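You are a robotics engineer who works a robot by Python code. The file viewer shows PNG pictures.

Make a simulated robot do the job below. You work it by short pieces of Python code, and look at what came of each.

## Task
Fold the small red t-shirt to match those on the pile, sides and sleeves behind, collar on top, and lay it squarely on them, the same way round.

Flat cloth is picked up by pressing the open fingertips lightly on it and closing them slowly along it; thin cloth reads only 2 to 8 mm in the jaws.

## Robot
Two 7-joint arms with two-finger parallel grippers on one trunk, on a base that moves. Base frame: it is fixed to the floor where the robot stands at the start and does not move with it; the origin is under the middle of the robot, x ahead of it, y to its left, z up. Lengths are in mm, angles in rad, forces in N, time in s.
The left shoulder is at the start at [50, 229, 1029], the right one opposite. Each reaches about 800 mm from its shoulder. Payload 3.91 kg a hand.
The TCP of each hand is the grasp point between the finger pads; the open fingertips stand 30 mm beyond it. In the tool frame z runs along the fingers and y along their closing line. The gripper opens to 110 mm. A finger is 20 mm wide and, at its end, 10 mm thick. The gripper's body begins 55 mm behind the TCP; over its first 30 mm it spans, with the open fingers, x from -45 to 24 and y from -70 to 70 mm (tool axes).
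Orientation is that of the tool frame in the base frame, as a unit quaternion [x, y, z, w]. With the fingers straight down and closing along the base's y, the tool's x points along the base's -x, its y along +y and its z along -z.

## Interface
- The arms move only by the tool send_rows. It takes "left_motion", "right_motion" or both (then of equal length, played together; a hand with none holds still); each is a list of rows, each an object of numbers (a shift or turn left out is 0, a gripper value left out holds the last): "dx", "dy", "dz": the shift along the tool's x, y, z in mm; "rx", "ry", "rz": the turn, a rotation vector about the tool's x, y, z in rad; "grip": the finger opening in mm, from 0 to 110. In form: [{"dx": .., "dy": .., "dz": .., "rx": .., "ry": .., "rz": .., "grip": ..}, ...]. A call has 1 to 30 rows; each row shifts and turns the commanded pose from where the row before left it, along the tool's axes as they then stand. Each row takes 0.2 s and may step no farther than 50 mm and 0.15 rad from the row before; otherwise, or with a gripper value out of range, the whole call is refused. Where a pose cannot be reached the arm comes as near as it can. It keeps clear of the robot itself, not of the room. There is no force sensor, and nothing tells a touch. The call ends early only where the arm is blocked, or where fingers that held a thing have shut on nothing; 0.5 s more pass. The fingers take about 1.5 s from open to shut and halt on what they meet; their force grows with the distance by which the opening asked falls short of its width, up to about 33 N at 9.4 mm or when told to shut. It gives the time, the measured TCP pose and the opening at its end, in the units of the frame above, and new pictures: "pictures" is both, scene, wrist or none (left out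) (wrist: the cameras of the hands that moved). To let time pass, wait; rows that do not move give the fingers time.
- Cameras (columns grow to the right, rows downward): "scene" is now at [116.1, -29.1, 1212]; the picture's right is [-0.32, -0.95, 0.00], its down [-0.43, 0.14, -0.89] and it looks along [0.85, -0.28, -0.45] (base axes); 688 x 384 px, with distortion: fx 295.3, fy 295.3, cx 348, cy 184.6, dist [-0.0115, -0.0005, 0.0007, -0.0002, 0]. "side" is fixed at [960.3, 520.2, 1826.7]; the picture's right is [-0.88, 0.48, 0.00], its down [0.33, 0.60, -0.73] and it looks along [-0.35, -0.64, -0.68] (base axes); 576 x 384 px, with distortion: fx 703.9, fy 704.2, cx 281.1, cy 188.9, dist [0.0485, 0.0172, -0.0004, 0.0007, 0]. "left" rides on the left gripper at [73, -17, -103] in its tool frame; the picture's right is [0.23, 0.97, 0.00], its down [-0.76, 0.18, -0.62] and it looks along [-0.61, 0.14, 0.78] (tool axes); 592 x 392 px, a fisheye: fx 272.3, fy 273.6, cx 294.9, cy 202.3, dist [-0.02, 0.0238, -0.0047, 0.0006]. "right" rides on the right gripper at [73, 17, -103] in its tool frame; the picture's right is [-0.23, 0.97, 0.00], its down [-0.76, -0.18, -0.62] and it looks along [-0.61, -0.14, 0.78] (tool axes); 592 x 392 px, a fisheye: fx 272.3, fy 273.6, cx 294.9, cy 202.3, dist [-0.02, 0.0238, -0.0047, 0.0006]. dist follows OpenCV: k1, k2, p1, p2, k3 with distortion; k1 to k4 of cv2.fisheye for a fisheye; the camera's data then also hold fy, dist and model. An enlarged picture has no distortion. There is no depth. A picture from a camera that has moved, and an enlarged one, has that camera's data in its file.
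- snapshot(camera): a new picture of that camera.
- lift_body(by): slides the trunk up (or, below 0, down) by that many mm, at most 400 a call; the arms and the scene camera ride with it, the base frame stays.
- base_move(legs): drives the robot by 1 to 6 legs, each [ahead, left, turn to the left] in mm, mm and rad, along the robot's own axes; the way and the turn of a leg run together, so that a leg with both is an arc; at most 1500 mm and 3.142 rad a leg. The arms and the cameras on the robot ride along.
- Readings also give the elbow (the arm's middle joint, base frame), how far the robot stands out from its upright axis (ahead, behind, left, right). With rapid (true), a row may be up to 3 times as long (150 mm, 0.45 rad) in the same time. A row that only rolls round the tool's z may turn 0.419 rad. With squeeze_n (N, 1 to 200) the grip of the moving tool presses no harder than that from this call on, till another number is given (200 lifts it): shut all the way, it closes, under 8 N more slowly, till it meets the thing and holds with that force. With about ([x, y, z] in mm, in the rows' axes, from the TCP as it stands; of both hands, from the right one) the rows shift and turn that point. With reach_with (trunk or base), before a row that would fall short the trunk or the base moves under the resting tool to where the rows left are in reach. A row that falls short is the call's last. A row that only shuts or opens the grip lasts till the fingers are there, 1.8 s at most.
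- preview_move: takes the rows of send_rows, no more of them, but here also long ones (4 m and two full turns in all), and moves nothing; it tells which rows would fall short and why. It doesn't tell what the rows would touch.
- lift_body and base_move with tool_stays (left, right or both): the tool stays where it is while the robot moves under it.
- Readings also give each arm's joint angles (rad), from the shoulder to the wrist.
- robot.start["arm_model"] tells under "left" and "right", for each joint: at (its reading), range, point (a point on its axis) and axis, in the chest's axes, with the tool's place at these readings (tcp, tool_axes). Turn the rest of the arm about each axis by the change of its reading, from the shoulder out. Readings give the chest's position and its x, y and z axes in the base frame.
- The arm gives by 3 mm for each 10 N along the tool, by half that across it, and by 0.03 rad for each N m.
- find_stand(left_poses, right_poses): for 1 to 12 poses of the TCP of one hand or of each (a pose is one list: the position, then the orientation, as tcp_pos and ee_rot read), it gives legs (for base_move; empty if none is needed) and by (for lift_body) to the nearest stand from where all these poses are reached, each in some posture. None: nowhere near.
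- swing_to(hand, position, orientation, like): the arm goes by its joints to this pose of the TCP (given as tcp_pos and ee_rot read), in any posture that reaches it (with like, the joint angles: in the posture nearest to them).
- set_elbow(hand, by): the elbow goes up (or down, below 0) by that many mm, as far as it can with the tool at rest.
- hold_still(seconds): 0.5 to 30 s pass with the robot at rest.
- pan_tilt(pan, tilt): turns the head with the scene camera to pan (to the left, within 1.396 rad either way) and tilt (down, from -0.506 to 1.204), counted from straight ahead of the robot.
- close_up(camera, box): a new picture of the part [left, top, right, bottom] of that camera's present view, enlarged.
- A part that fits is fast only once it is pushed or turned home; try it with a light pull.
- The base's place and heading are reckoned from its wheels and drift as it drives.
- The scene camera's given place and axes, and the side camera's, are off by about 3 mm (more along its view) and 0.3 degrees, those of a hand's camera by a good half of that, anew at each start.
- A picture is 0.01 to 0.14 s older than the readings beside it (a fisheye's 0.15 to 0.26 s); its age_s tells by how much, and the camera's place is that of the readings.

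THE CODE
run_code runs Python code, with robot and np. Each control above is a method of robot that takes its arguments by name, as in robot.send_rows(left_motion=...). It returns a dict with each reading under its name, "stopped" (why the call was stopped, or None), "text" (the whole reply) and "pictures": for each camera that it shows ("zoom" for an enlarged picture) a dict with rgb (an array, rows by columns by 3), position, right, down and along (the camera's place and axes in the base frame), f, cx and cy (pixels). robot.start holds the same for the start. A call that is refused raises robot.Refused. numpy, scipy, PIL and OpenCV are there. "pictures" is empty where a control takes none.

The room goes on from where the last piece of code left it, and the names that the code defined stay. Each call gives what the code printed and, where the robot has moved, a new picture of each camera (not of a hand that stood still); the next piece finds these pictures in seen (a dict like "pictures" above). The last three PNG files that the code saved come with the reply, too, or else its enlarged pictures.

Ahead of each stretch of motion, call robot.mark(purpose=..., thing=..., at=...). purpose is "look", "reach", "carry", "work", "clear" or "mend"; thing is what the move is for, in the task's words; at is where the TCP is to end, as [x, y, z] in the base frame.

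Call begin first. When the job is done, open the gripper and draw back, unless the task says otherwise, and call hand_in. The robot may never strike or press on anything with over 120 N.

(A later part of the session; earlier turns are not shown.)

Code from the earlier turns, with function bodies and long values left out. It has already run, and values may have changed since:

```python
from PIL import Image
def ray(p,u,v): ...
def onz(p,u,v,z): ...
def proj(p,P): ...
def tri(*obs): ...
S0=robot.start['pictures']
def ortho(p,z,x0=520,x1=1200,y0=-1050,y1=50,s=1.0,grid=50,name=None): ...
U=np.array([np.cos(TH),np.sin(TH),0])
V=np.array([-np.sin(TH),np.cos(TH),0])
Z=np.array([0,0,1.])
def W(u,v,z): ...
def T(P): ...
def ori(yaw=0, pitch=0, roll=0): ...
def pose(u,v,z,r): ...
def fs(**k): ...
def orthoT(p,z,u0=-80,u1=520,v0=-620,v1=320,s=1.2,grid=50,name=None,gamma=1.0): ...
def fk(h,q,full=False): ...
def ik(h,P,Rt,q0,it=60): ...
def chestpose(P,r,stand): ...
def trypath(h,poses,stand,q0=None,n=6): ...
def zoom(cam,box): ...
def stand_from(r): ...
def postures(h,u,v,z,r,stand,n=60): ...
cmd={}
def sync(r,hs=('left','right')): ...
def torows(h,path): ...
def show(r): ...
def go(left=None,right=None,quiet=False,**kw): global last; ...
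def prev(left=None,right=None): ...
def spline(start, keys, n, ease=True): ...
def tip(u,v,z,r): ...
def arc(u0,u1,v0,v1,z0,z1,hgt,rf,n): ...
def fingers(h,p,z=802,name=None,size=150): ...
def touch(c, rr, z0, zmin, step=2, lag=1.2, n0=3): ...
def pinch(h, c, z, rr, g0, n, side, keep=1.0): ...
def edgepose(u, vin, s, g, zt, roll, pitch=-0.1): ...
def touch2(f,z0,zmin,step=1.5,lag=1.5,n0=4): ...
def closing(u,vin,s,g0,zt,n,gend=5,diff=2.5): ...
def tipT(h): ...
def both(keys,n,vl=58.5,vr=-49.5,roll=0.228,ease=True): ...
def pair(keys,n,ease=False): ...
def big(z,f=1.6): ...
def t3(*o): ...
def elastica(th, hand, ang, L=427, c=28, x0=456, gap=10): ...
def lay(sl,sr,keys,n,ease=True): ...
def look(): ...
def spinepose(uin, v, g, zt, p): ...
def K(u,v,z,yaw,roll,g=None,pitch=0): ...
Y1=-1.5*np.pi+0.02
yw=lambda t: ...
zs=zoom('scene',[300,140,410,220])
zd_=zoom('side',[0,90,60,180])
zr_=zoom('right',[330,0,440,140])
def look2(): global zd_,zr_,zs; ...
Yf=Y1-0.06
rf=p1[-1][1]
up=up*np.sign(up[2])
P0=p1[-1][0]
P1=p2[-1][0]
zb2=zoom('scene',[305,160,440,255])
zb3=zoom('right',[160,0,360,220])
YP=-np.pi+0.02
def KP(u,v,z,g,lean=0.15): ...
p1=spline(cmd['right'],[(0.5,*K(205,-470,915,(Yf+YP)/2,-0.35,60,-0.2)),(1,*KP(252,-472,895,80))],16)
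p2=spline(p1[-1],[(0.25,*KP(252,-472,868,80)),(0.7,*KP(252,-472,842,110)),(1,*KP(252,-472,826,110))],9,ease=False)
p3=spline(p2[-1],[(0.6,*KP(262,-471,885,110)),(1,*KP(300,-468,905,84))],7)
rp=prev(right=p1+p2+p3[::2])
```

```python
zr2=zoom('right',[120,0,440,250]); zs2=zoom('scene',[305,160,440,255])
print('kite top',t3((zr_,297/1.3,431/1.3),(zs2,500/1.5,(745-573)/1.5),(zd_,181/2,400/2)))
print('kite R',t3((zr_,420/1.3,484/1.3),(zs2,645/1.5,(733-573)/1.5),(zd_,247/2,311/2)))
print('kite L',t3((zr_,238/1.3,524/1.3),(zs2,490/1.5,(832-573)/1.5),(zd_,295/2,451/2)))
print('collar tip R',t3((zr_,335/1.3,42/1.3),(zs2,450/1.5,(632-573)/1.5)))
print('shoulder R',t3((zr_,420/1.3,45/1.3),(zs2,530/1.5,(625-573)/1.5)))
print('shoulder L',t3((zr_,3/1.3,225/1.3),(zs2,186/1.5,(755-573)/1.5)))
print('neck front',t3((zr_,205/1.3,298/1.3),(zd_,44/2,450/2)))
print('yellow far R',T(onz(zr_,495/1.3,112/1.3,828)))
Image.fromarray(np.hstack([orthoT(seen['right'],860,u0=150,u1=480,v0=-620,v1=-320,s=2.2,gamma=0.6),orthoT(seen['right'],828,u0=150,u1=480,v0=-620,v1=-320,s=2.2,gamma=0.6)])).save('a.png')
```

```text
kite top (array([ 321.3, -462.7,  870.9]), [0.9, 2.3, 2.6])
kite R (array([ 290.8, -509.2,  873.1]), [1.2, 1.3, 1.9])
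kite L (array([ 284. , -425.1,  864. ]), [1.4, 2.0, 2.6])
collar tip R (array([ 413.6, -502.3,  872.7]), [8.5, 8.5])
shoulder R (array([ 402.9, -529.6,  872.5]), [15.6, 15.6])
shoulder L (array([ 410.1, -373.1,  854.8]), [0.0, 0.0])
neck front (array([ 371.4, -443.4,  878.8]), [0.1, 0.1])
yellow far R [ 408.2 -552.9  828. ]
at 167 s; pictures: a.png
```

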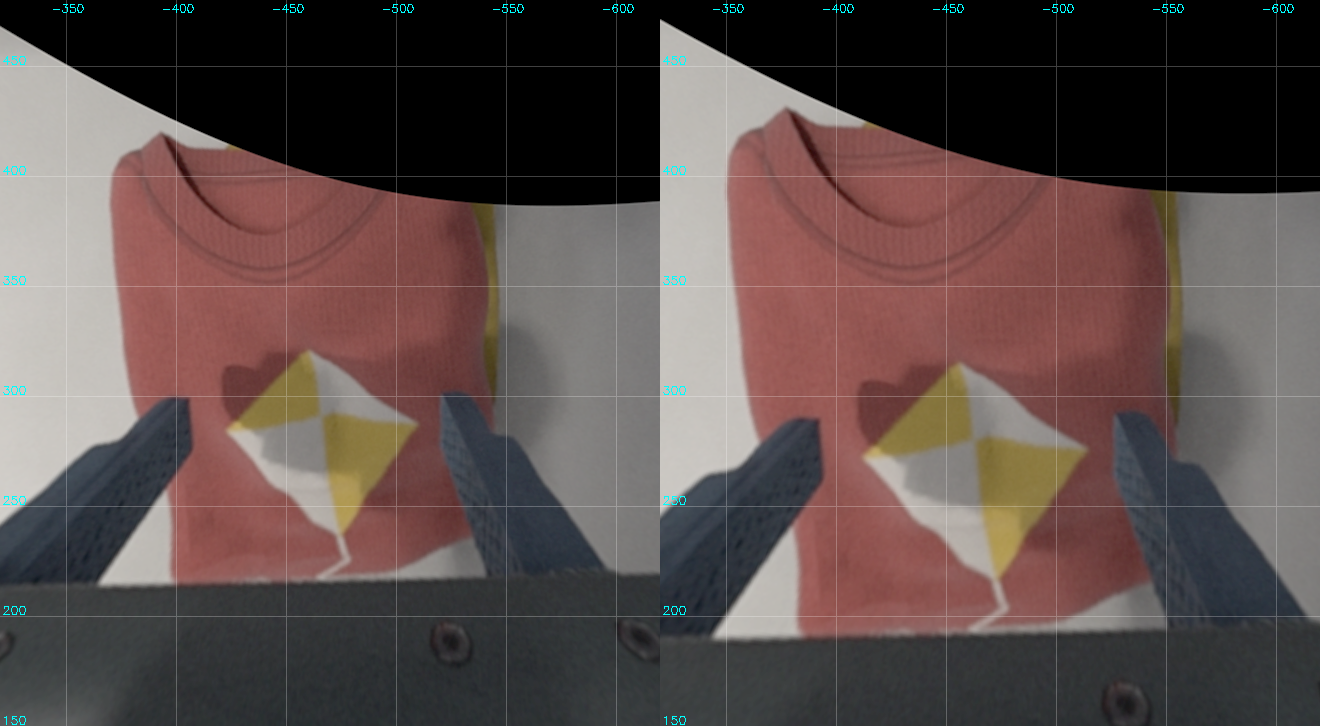

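```python
robot.mark(purpose='work',thing='square the folded small red t-shirt on the pile',at=list(W(355,-440,880)))
def KN(u,vface,z,g=110,lean=0.2,tilt=0.15):
    # the finger on the +v side is the lower one; its inner face at vface, its tip at z
    r=ori(YP+0.06,-lean,tilt); y=r.apply([0,1,0]); s=np.sign(y@V)
    a=r.apply([0,s*g/2,30]); b=r.apply([0,-s*g/2,30]); assert a[2]<b[2]
    return W(u,vface,z)-a,r,g
p1=spline(cmd['right'],[(0.6,*KN(360,-362,890)),(1,*KN(364,-362,841))],10)
p2=spline(p1[-1],[(1,*KN(363,-392,841))],8)
p3=spline(p2[-1],[(0.3,*KN(363,-388,856)),(1,*KP(345,-462,905,90,0.2))],8)
rp=prev(right=p1+p2+p3)
if 'every row' in rp['text']:
    r=go(right=p1+p2,pictures='wrist'); im1=big(zoom('scene',[295,150,440,255]),1.5)
    r=go(right=p3,pictures='both'); look2()
    Image.fromarray(np.vstack([im1,big(zoom('scene',[295,150,440,255]),1.5)])).save('a.png')
    Image.fromarray(np.hstack([orthoT(r['pictures']['right'],862,u0=150,u1=480,v0=-620,v1=-320,s=2.2,gamma=0.6),orthoT(r['pictures']['right'],828,u0=150,u1=480,v0=-620,v1=-320,s=2.2,gamma=0.6)])).save('c.png')
```

```text
every row is in reach
left at [294.3 229.5 954.6] off [ 0.3 -0.5  0.2] rot err 0.009 open 110.0 q [ 2.23  0.72 -2.16  1.63  1.91 -1.29  0.77] elb [  23.  419. 1171.]
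right at [ 360.4 -442.   876.4] off [ 0.9  0.3 -1.7] rot err 0.007 open 109.4 q [ 1.83  0.9  -1.93  1.14 -1.54  1.33  0.17] elb [  24. -459. 1077.]
t 170.8 stopped None chest [-2.276e+02  5.000e-01  1.029e+03]
left at [294.4 229.5 954.6] off [ 0.4 -0.5  0.2] rot err 0.009 open 110.0 q [ 2.23  0.72 -2.16  1.63  1.91 -1.29  0.77] elb [  23.  419. 1171.]
right at [ 339.4 -461.9  933.3] off [ 0.4  0.2 -1.1] rot err 0.005 open 89.3 q [ 1.92  0.97 -1.85  1.1  -1.42  1.46  0.09] elb [   2. -475. 1088.]
t 173.2 stopped None chest [-2.275e+02  5.000e-01  1.029e+03]
at 173 s; pictures: scene, right, side, b.png, a.png, c.png
```

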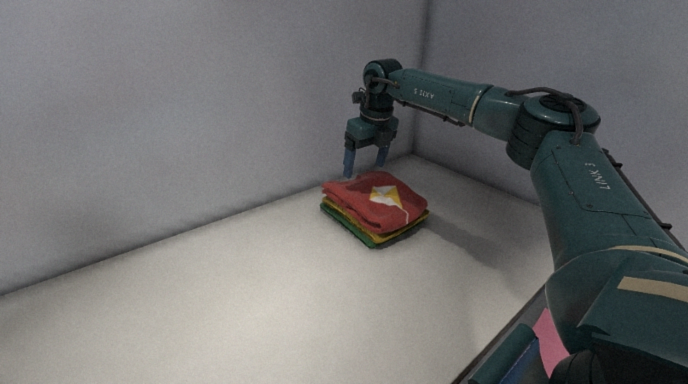

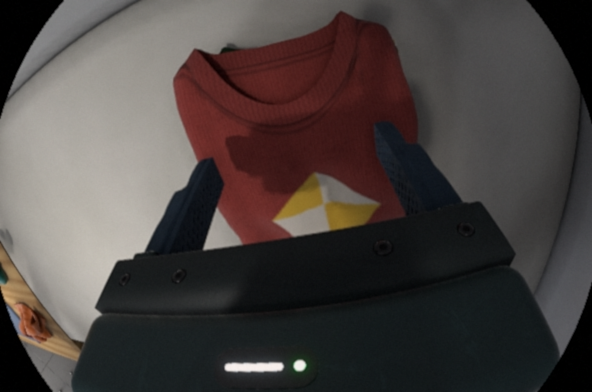

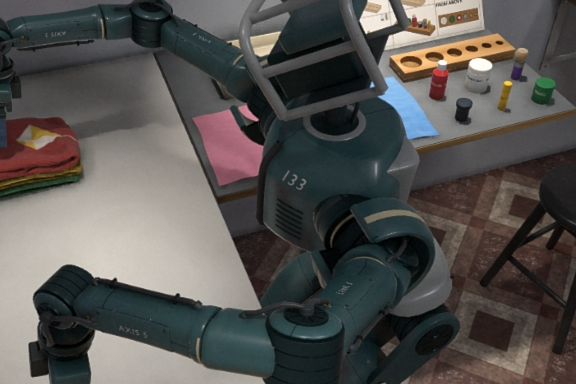

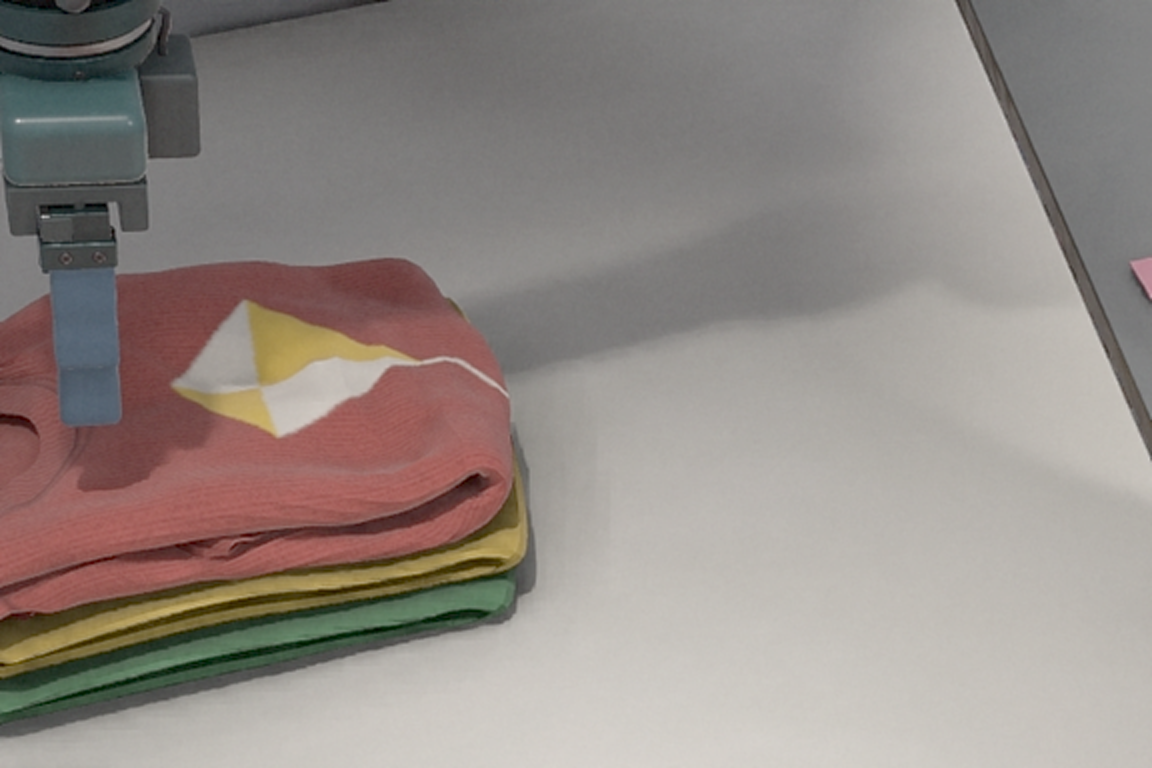

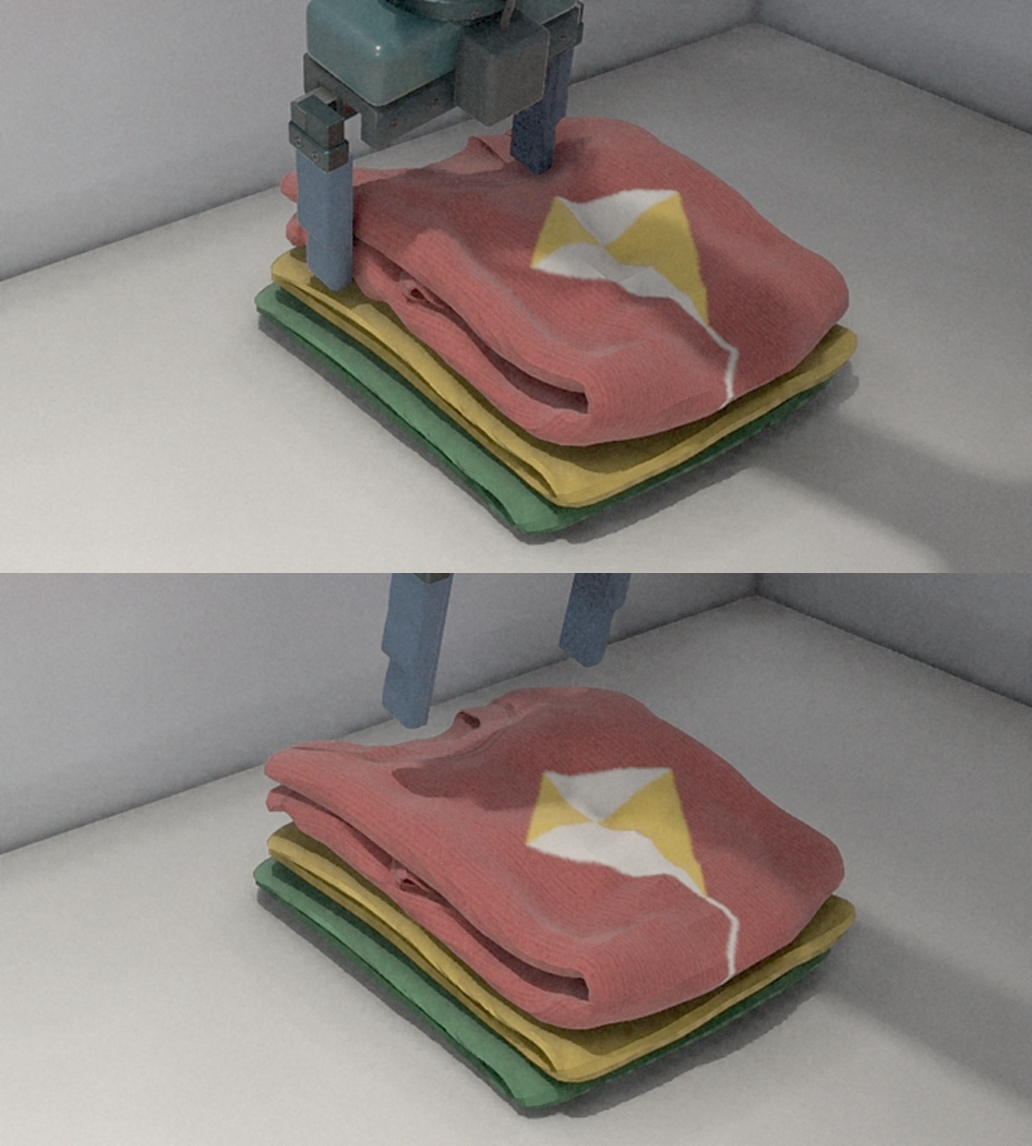

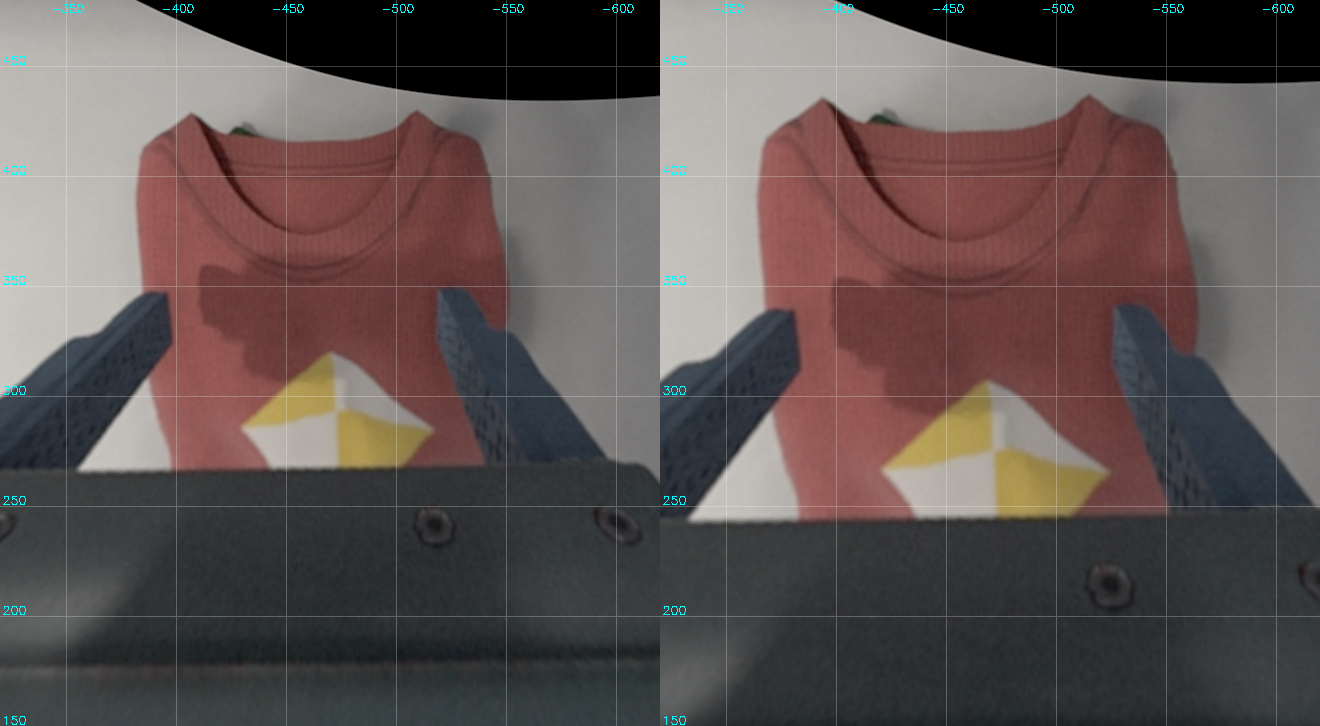

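```python
robot.mark(purpose='work',thing='pat the folded small red t-shirt flat on the pile',at=list(W(388,-463,860)))
p1=spline(cmd['right'],[(0.3,*KP(322,-467,880,86,0.2)),(0.75,*KP(322,-467,845,110,0.2)),(1,*KP(322,-467,831,110,0.2))],10,ease=False)
p1+=[p1[-1]]
p2=spline(p1[-1],[(0.3,*KP(330,-466,882,110,0.2)),(0.55,*KP(380,-463,886,96,0.27)),(0.85,*KP(386,-463,846,110,0.27)),(1,*KP(386,-463,831,110,0.27))],16,ease=False)
p2+=[p2[-1]]
p3=spline(p2[-1],[(0.5,*KP(378,-463,890,110,0.27)),(1,*KP(335,-464,945,110,0.2))],8)
rp=prev(right=p1+p2[::2]+p3)
if 'every row' in rp['text']:
    r=go(right=p1); r=go(right=p2)
    r=go(right=p3,pictures='both'); look2()
    zs2=zoom('scene',[305,160,440,255]); Image.fromarray(big(zs2,2)).save('a.png')
    Image.fromarray(np.hstack([orthoT(r['pictures']['right'],858,u0=150,u1=480,v0=-620,v1=-320,s=2.2,gamma=0.6),orthoT(r['pictures']['right'],828,u0=150,u1=480,v0=-620,v1=-320,s=2.2,gamma=0.6)])).save('c.png')
```

```text
every row is in reach
left at [294.1 229.8 954.7] off [ 0.1 -0.2  0.3] rot err 0.009 open 110.0 q [ 2.23  0.72 -2.16  1.63  1.91 -1.28  0.77] elb [  24.  419. 1171.]
right at [ 316.8 -465.8  862.5] off [0.8 1.3 2.1] rot err 0.006 open 109.4 q [ 1.83  1.08 -1.91  1.27 -1.45  1.3   0.14] elb [ -20. -494. 1064.]
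t 175.7 stopped None chest [-2.2780e+02  9.0000e-01  1.0294e+03]
left at [294.1 229.7 954.7] off [ 0.1 -0.3  0.3] rot err 0.009 open 110.0 q [ 2.23  0.72 -2.16  1.63  1.91 -1.29  0.77] elb [  23.  419. 1171.]
right at [ 379.  -462.1  861.6] off [1.  1.1 1.7] rot err 0.003 open 108.5 q [ 1.73  0.9  -1.83  0.97 -1.42  1.24  0.04] elb [  27. -460. 1057.]
t 179.2 stopped None chest [-2.2770e+02  8.0000e-01  1.0294e+03]
left at [294.3 229.5 954.6] off [ 0.3 -0.5  0.2] rot err 0.009 open 110.0 q [ 2.23  0.72 -2.16  1.63  1.91 -1.29  0.77] elb [  23.  419. 1170.]
right at [ 329.7 -463.3  973.8] off [ 0.7  0.8 -0.6] rot err 0.003 open 108.6 q [ 2.    0.97 -1.86  1.1  -1.41  1.55  0.08] elb [  -4. -475. 1103.]
t 181.2 stopped None chest [-2.2770e+02  4.0000e-01  1.0284e+03]
at 181 s; pictures: scene, right, side, b.png, a.png, c.png
```

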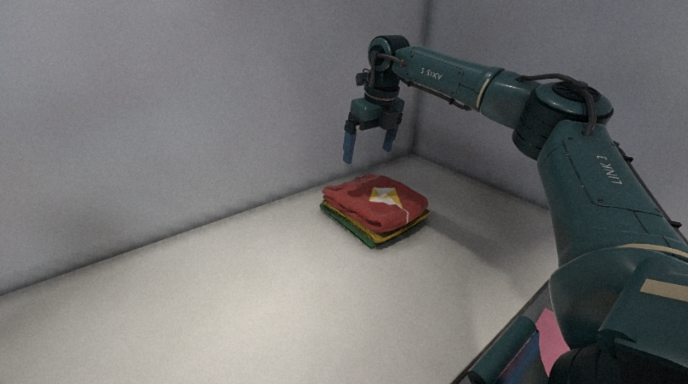

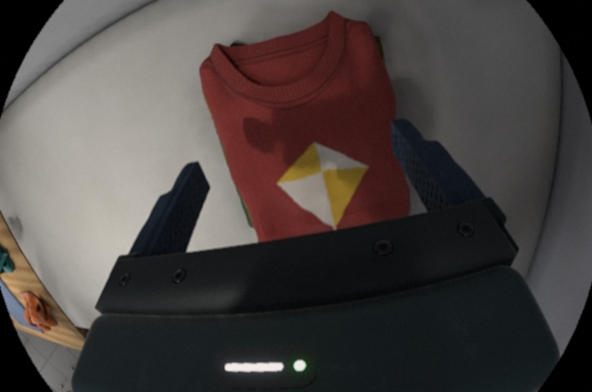

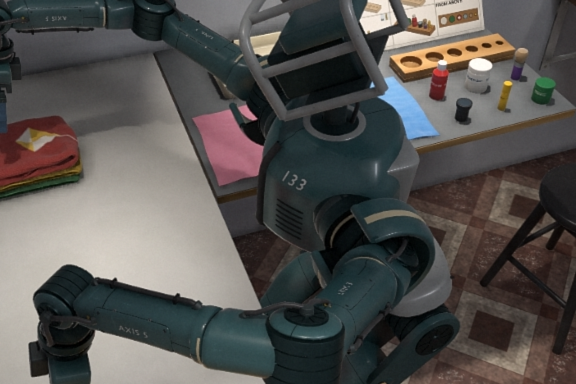

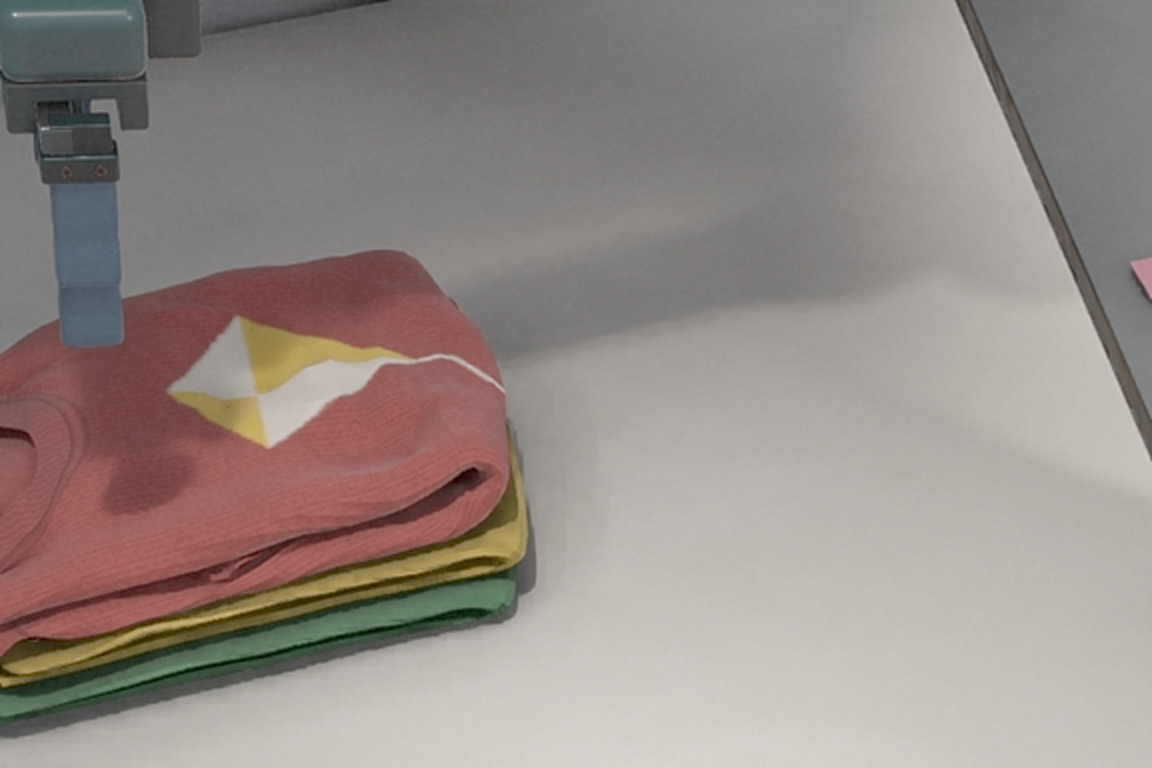

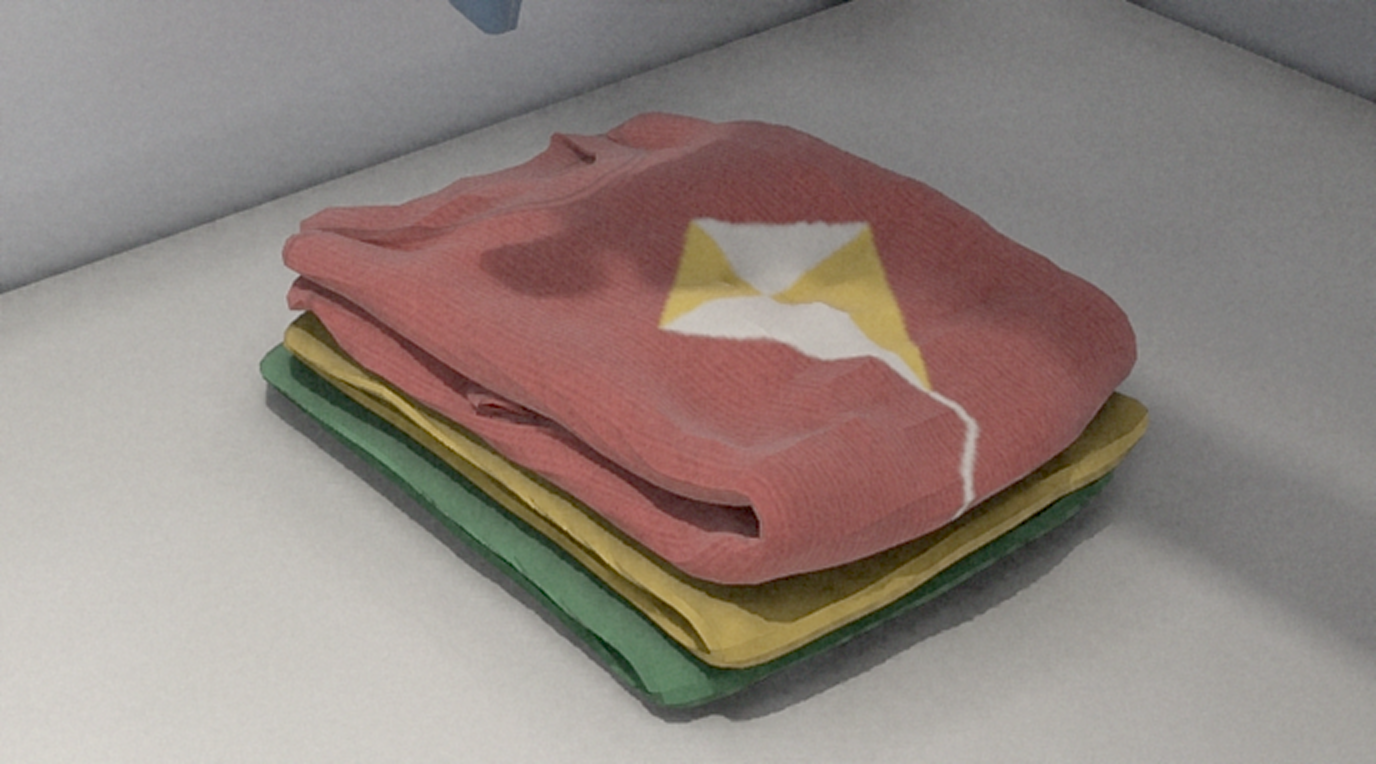

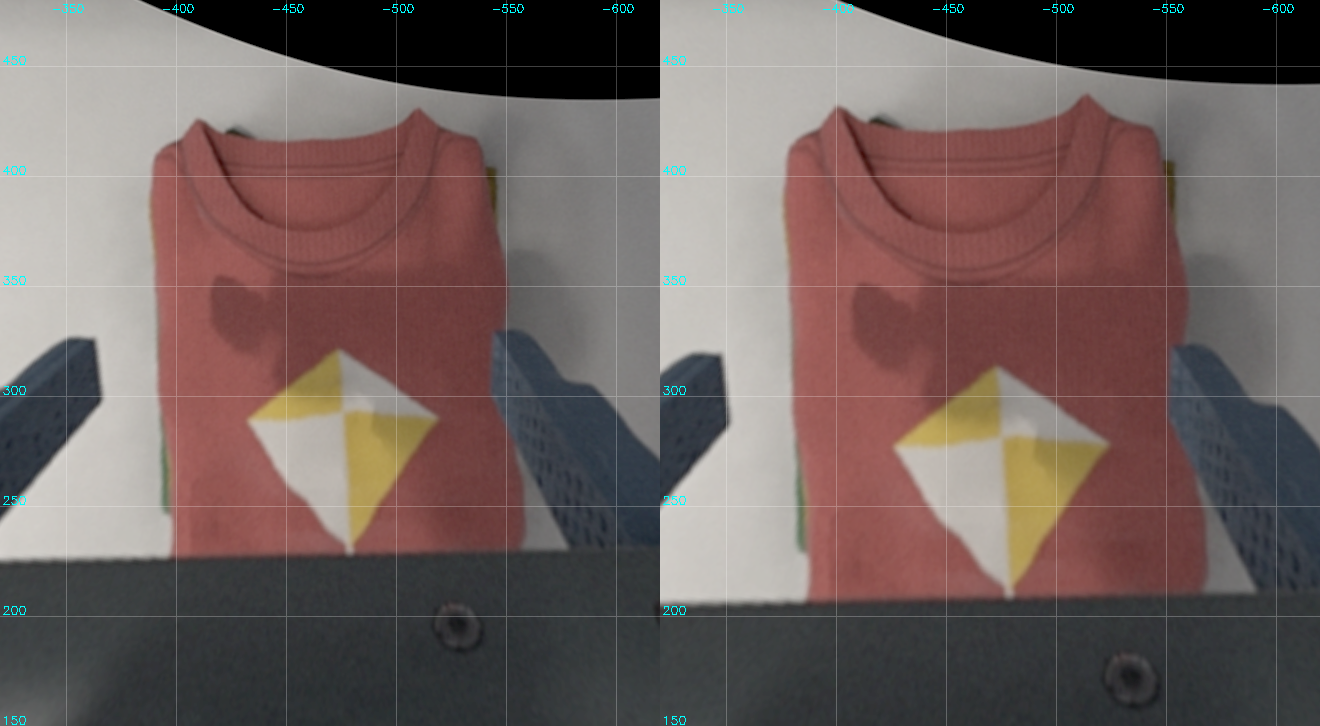

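```python
rr_=r['pictures']['right']
print('kite top',t3((rr_,316,142),(zs2,694/2,219/2),(zd_,168/2,391/2)))
print('kite R',t3((rr_,370,168),(zs2,868/2,224/2),(zd_,238/2,316/2)))
print('kite L',t3((rr_,277,183),(zs2,660/2,328/2),(zd_,269/2,448/2)))
print('kite mid',t3((rr_,323,171),(zs2,768/2,293/2),(zd_,256/2,395/2)))
print('kite tail',t3((rr_,334,226),(zs2,930/2,388/2),(zd_,417/2,359/2)))
print('print bend',t3((zs2,975/2,425/2),(zd_,447/2,356/2)))
print('collar tip R',t3((rr_,333,11),(zs2,556/2,134/2)),'L',t3((rr_,216,43),(zs2,302/2,222/2)))
print('spine L',t3((zs2,760/2,515/2),(zd_,487/2,472/2)))
print('spine R',t3((zs2,1135/2,335/2),(zd_,405/2,253/2)))
print('yellow near L',t3((zs2,725/2,662/2),(zd_,522/2,555/2)))
```

```text
kite top (array([ 324.2, -475.7,  867.8]), [1.0, 2.0, 2.0])
kite R (array([ 293.5, -518. ,  865.9]), [2.2, 2.6, 2.2])
kite L (array([ 291.4, -434. ,  862.1]), [0.7, 2.1, 2.1])
kite mid (array([ 293.3, -476.9,  856.5]), [1.0, 1.8, 1.9])
kite tail (array([ 231.4, -478.9,  855.4]), [0.2, 1.9, 1.9])
print bend (array([ 220.5, -486.8,  846.8]), [2.7, 2.7])
collar tip R (array([ 435.2, -513.3,  837. ]), [1.0, 1.0]) L (array([ 429.6, -405.3,  841.5]), [0.6, 0.6])
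spine L (array([ 215.7, -400.9,  855.3]), [0.6, 0.6])
spine R (array([ 227.7, -564.1,  843.8]), [3.9, 3.9])
yellow near L (array([ 210.4, -387. ,  820.9]), [2.0, 2.0])
at 181 s; pictures: none, as the robot has not moved
```

```python
robot.mark(purpose='work',thing='pat the folded small red t-shirt flat on the pile',at=list(W(226,-480,860)))
p1=spline(cmd['right'],[(0.6,*KP(332,-475,880,40,0.2)),(1,*KP(332,-475,833,46,0.2))],11); p1+=[p1[-1]]
p2=spline(p1[-1],[(0.28,*KP(322,-476,884,50,0.18)),(0.62,*KP(232,-480,884,104,0.1)),(1,*KP(227,-480,830,110,0.1))],17,ease=False); p2+=[p2[-1]]
p3=spline(p2[-1],[(0.4,*KP(222,-478,885,110,0.1)),(1,*KP(150,-400,985,110,0.1))],11)
rp=prev(right=p1[::2]+p2[::2]+p3)
if 'every row' in rp['text']:
    r=go(right=p1+p2)
    robot.mark(purpose='clear',thing='folded small red t-shirt',at=list(p3[-1][0]))
    r=go(right=p3,pictures='both'); look2()
    zs2=zoom('scene',[305,160,440,255]); Image.fromarray(big(zs2,2)).save('a.png')
    Image.fromarray(np.hstack([orthoT(r['pictures']['right'],852,u0=150,u1=480,v0=-620,v1=-320,s=2.2,gamma=0.6),orthoT(zs2,852,u0=150,u1=480,v0=-620,v1=-320,s=2.2,gamma=0.6)])).save('c.png')
```

```text
every row is in reach
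left at [294.2 229.5 954.7] off [ 0.2 -0.5  0.3] rot err 0.009 open 110.0 q [ 2.23  0.72 -2.16  1.63  1.91 -1.29  0.77] elb [  23.  419. 1171.]
right at [ 224.9 -478.3  859.7] off [ 0.9  1.8 -0.2] rot err 0.005 open 109.9 q [ 1.9   1.34 -1.9   1.58 -1.52  1.46  0.21] elb [ -91. -526. 1051.]
t 187.4 stopped None chest [-2.2780e+02  4.0000e-01  1.0286e+03]
left at [294.3 229.5 954.6] off [ 0.3 -0.5  0.2] rot err 0.009 open 110.0 q [ 2.23  0.72 -2.16  1.63  1.91 -1.29  0.77] elb [  23.  419. 1170.]
right at [ 147.3 -398.7 1013.7] off [ 0.3  1.4 -1.2] rot err 0.009 open 110.0 q [ 2.21  1.37 -1.71  1.89 -1.34  1.9   0.53] elb [-112. -528. 1075.]
t 190.0 stopped None chest [-2.2770e+02  4.0000e-01  1.0285e+03]
at 190 s; pictures: scene, right, side, b.png, a.png, c.png
```

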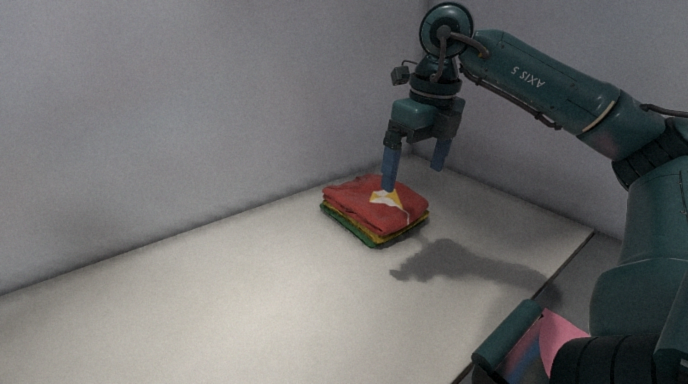

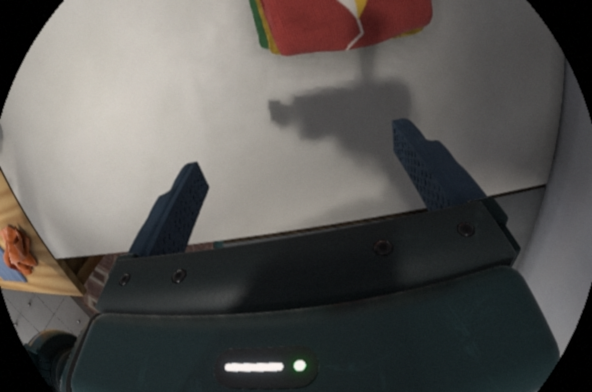

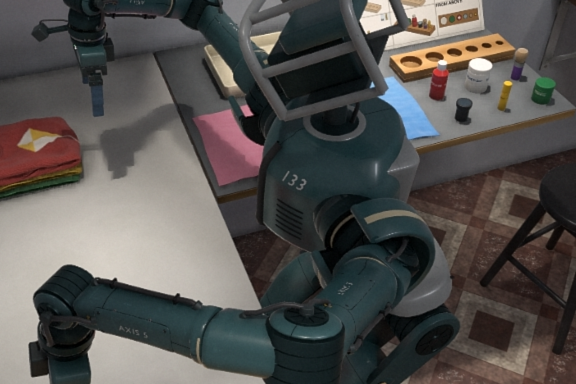

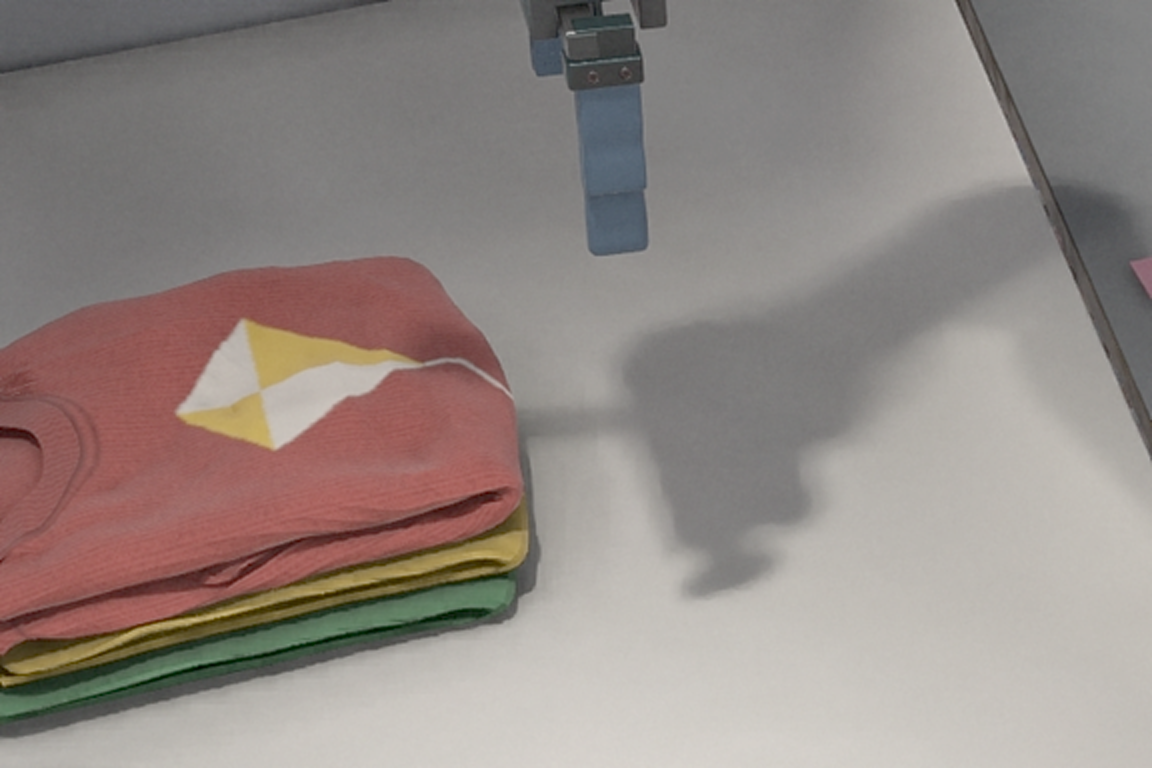

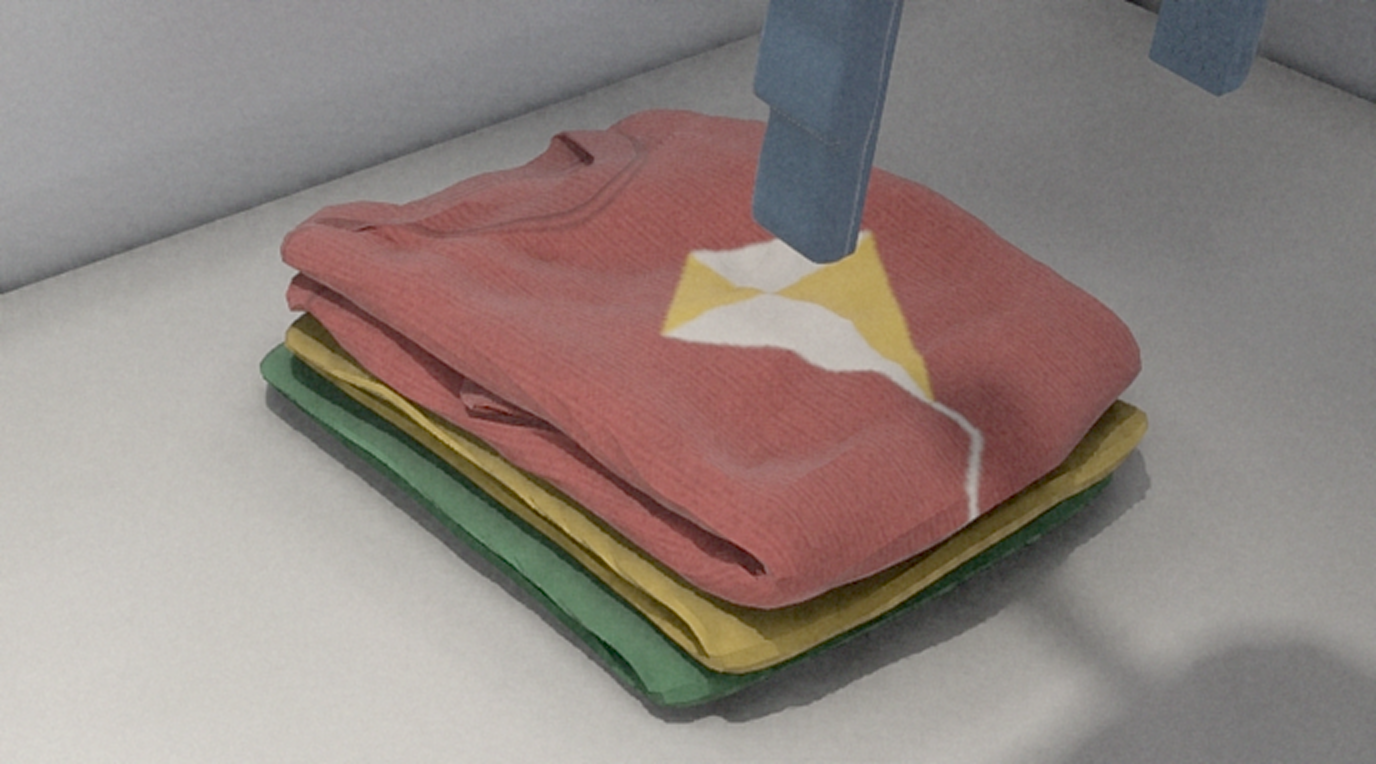

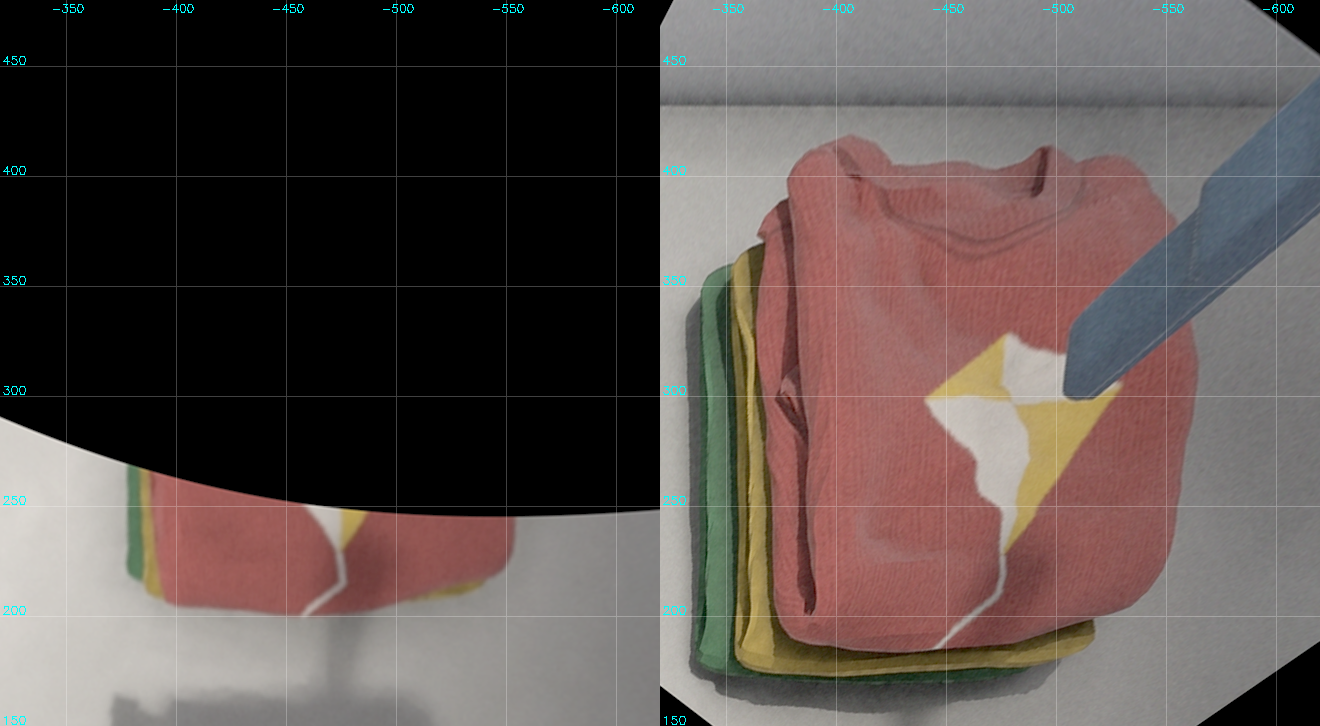

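```python
print('kite top',t3((zs2,690/2,252/2),(zd_,176/2,413/2)),'kite R',t3((zs2,872/2,232/2),(zd_,245/2,319/2)),'kite L',t3((zs2,662/2,334/2),(zd_,274/2,450/2)))
print('kite tail',t3((zs2,932/2,400/2),(zd_,420/2,363/2)),'spine L',t3((zs2,765/2,572/2),(zd_,510/2,490/2)))
s=robot.snapshot(camera='side')['pictures']['side']['rgb']
Image.fromarray(np.hstack([S0['side']['rgb'],s])).resize((1728,576)).save('a.png')
```

```text
kite top (array([ 324.9, -475.4,  856.5]), [2.0, 2.0]) kite R (array([ 293. , -518.8,  862.6]), [1.9, 1.9]) kite L (array([ 290.8, -434.5,  860.1]), [1.9, 1.9])
kite tail (array([ 231.1, -480.4,  851.4]), [2.3, 2.3]) spine L (array([ 208.8, -397.5,  845.2]), [2.0, 2.0])
at 190 s; pictures: a.png
```

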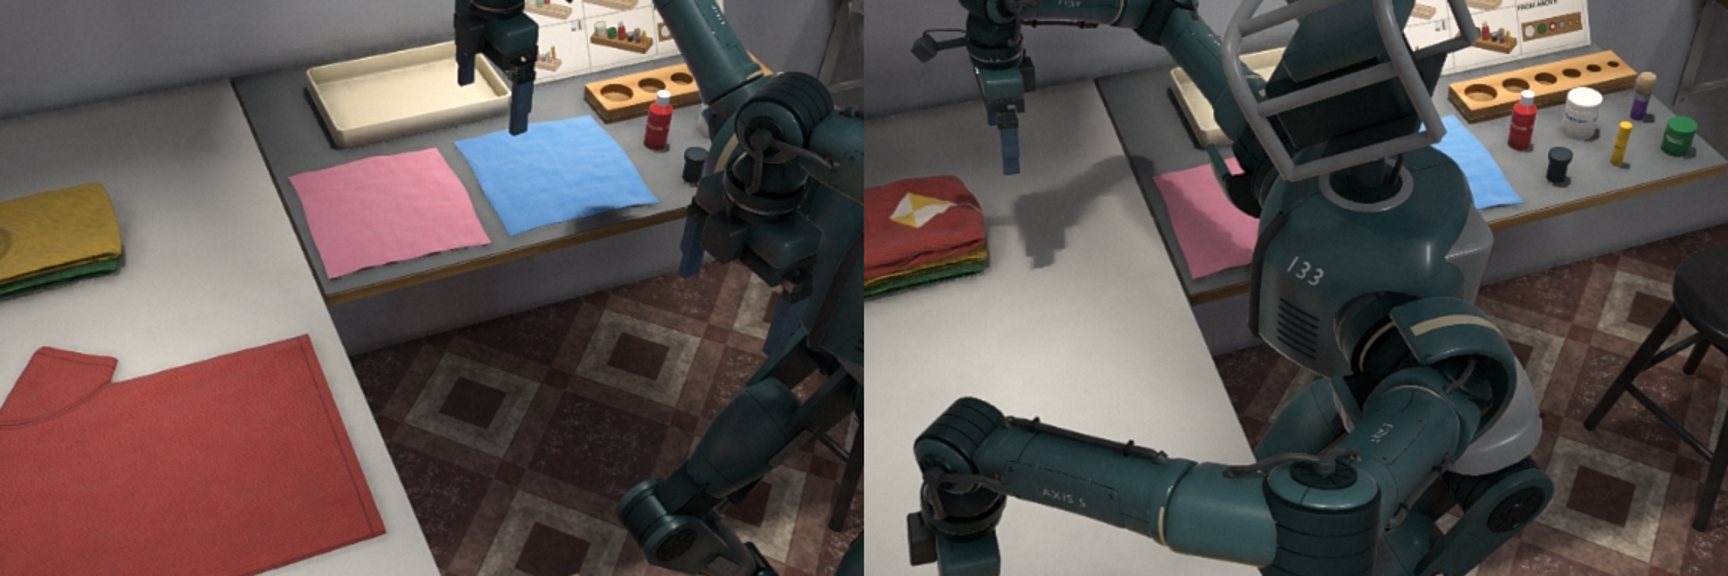

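Request:
hand_in()

```text
Handed in.
```

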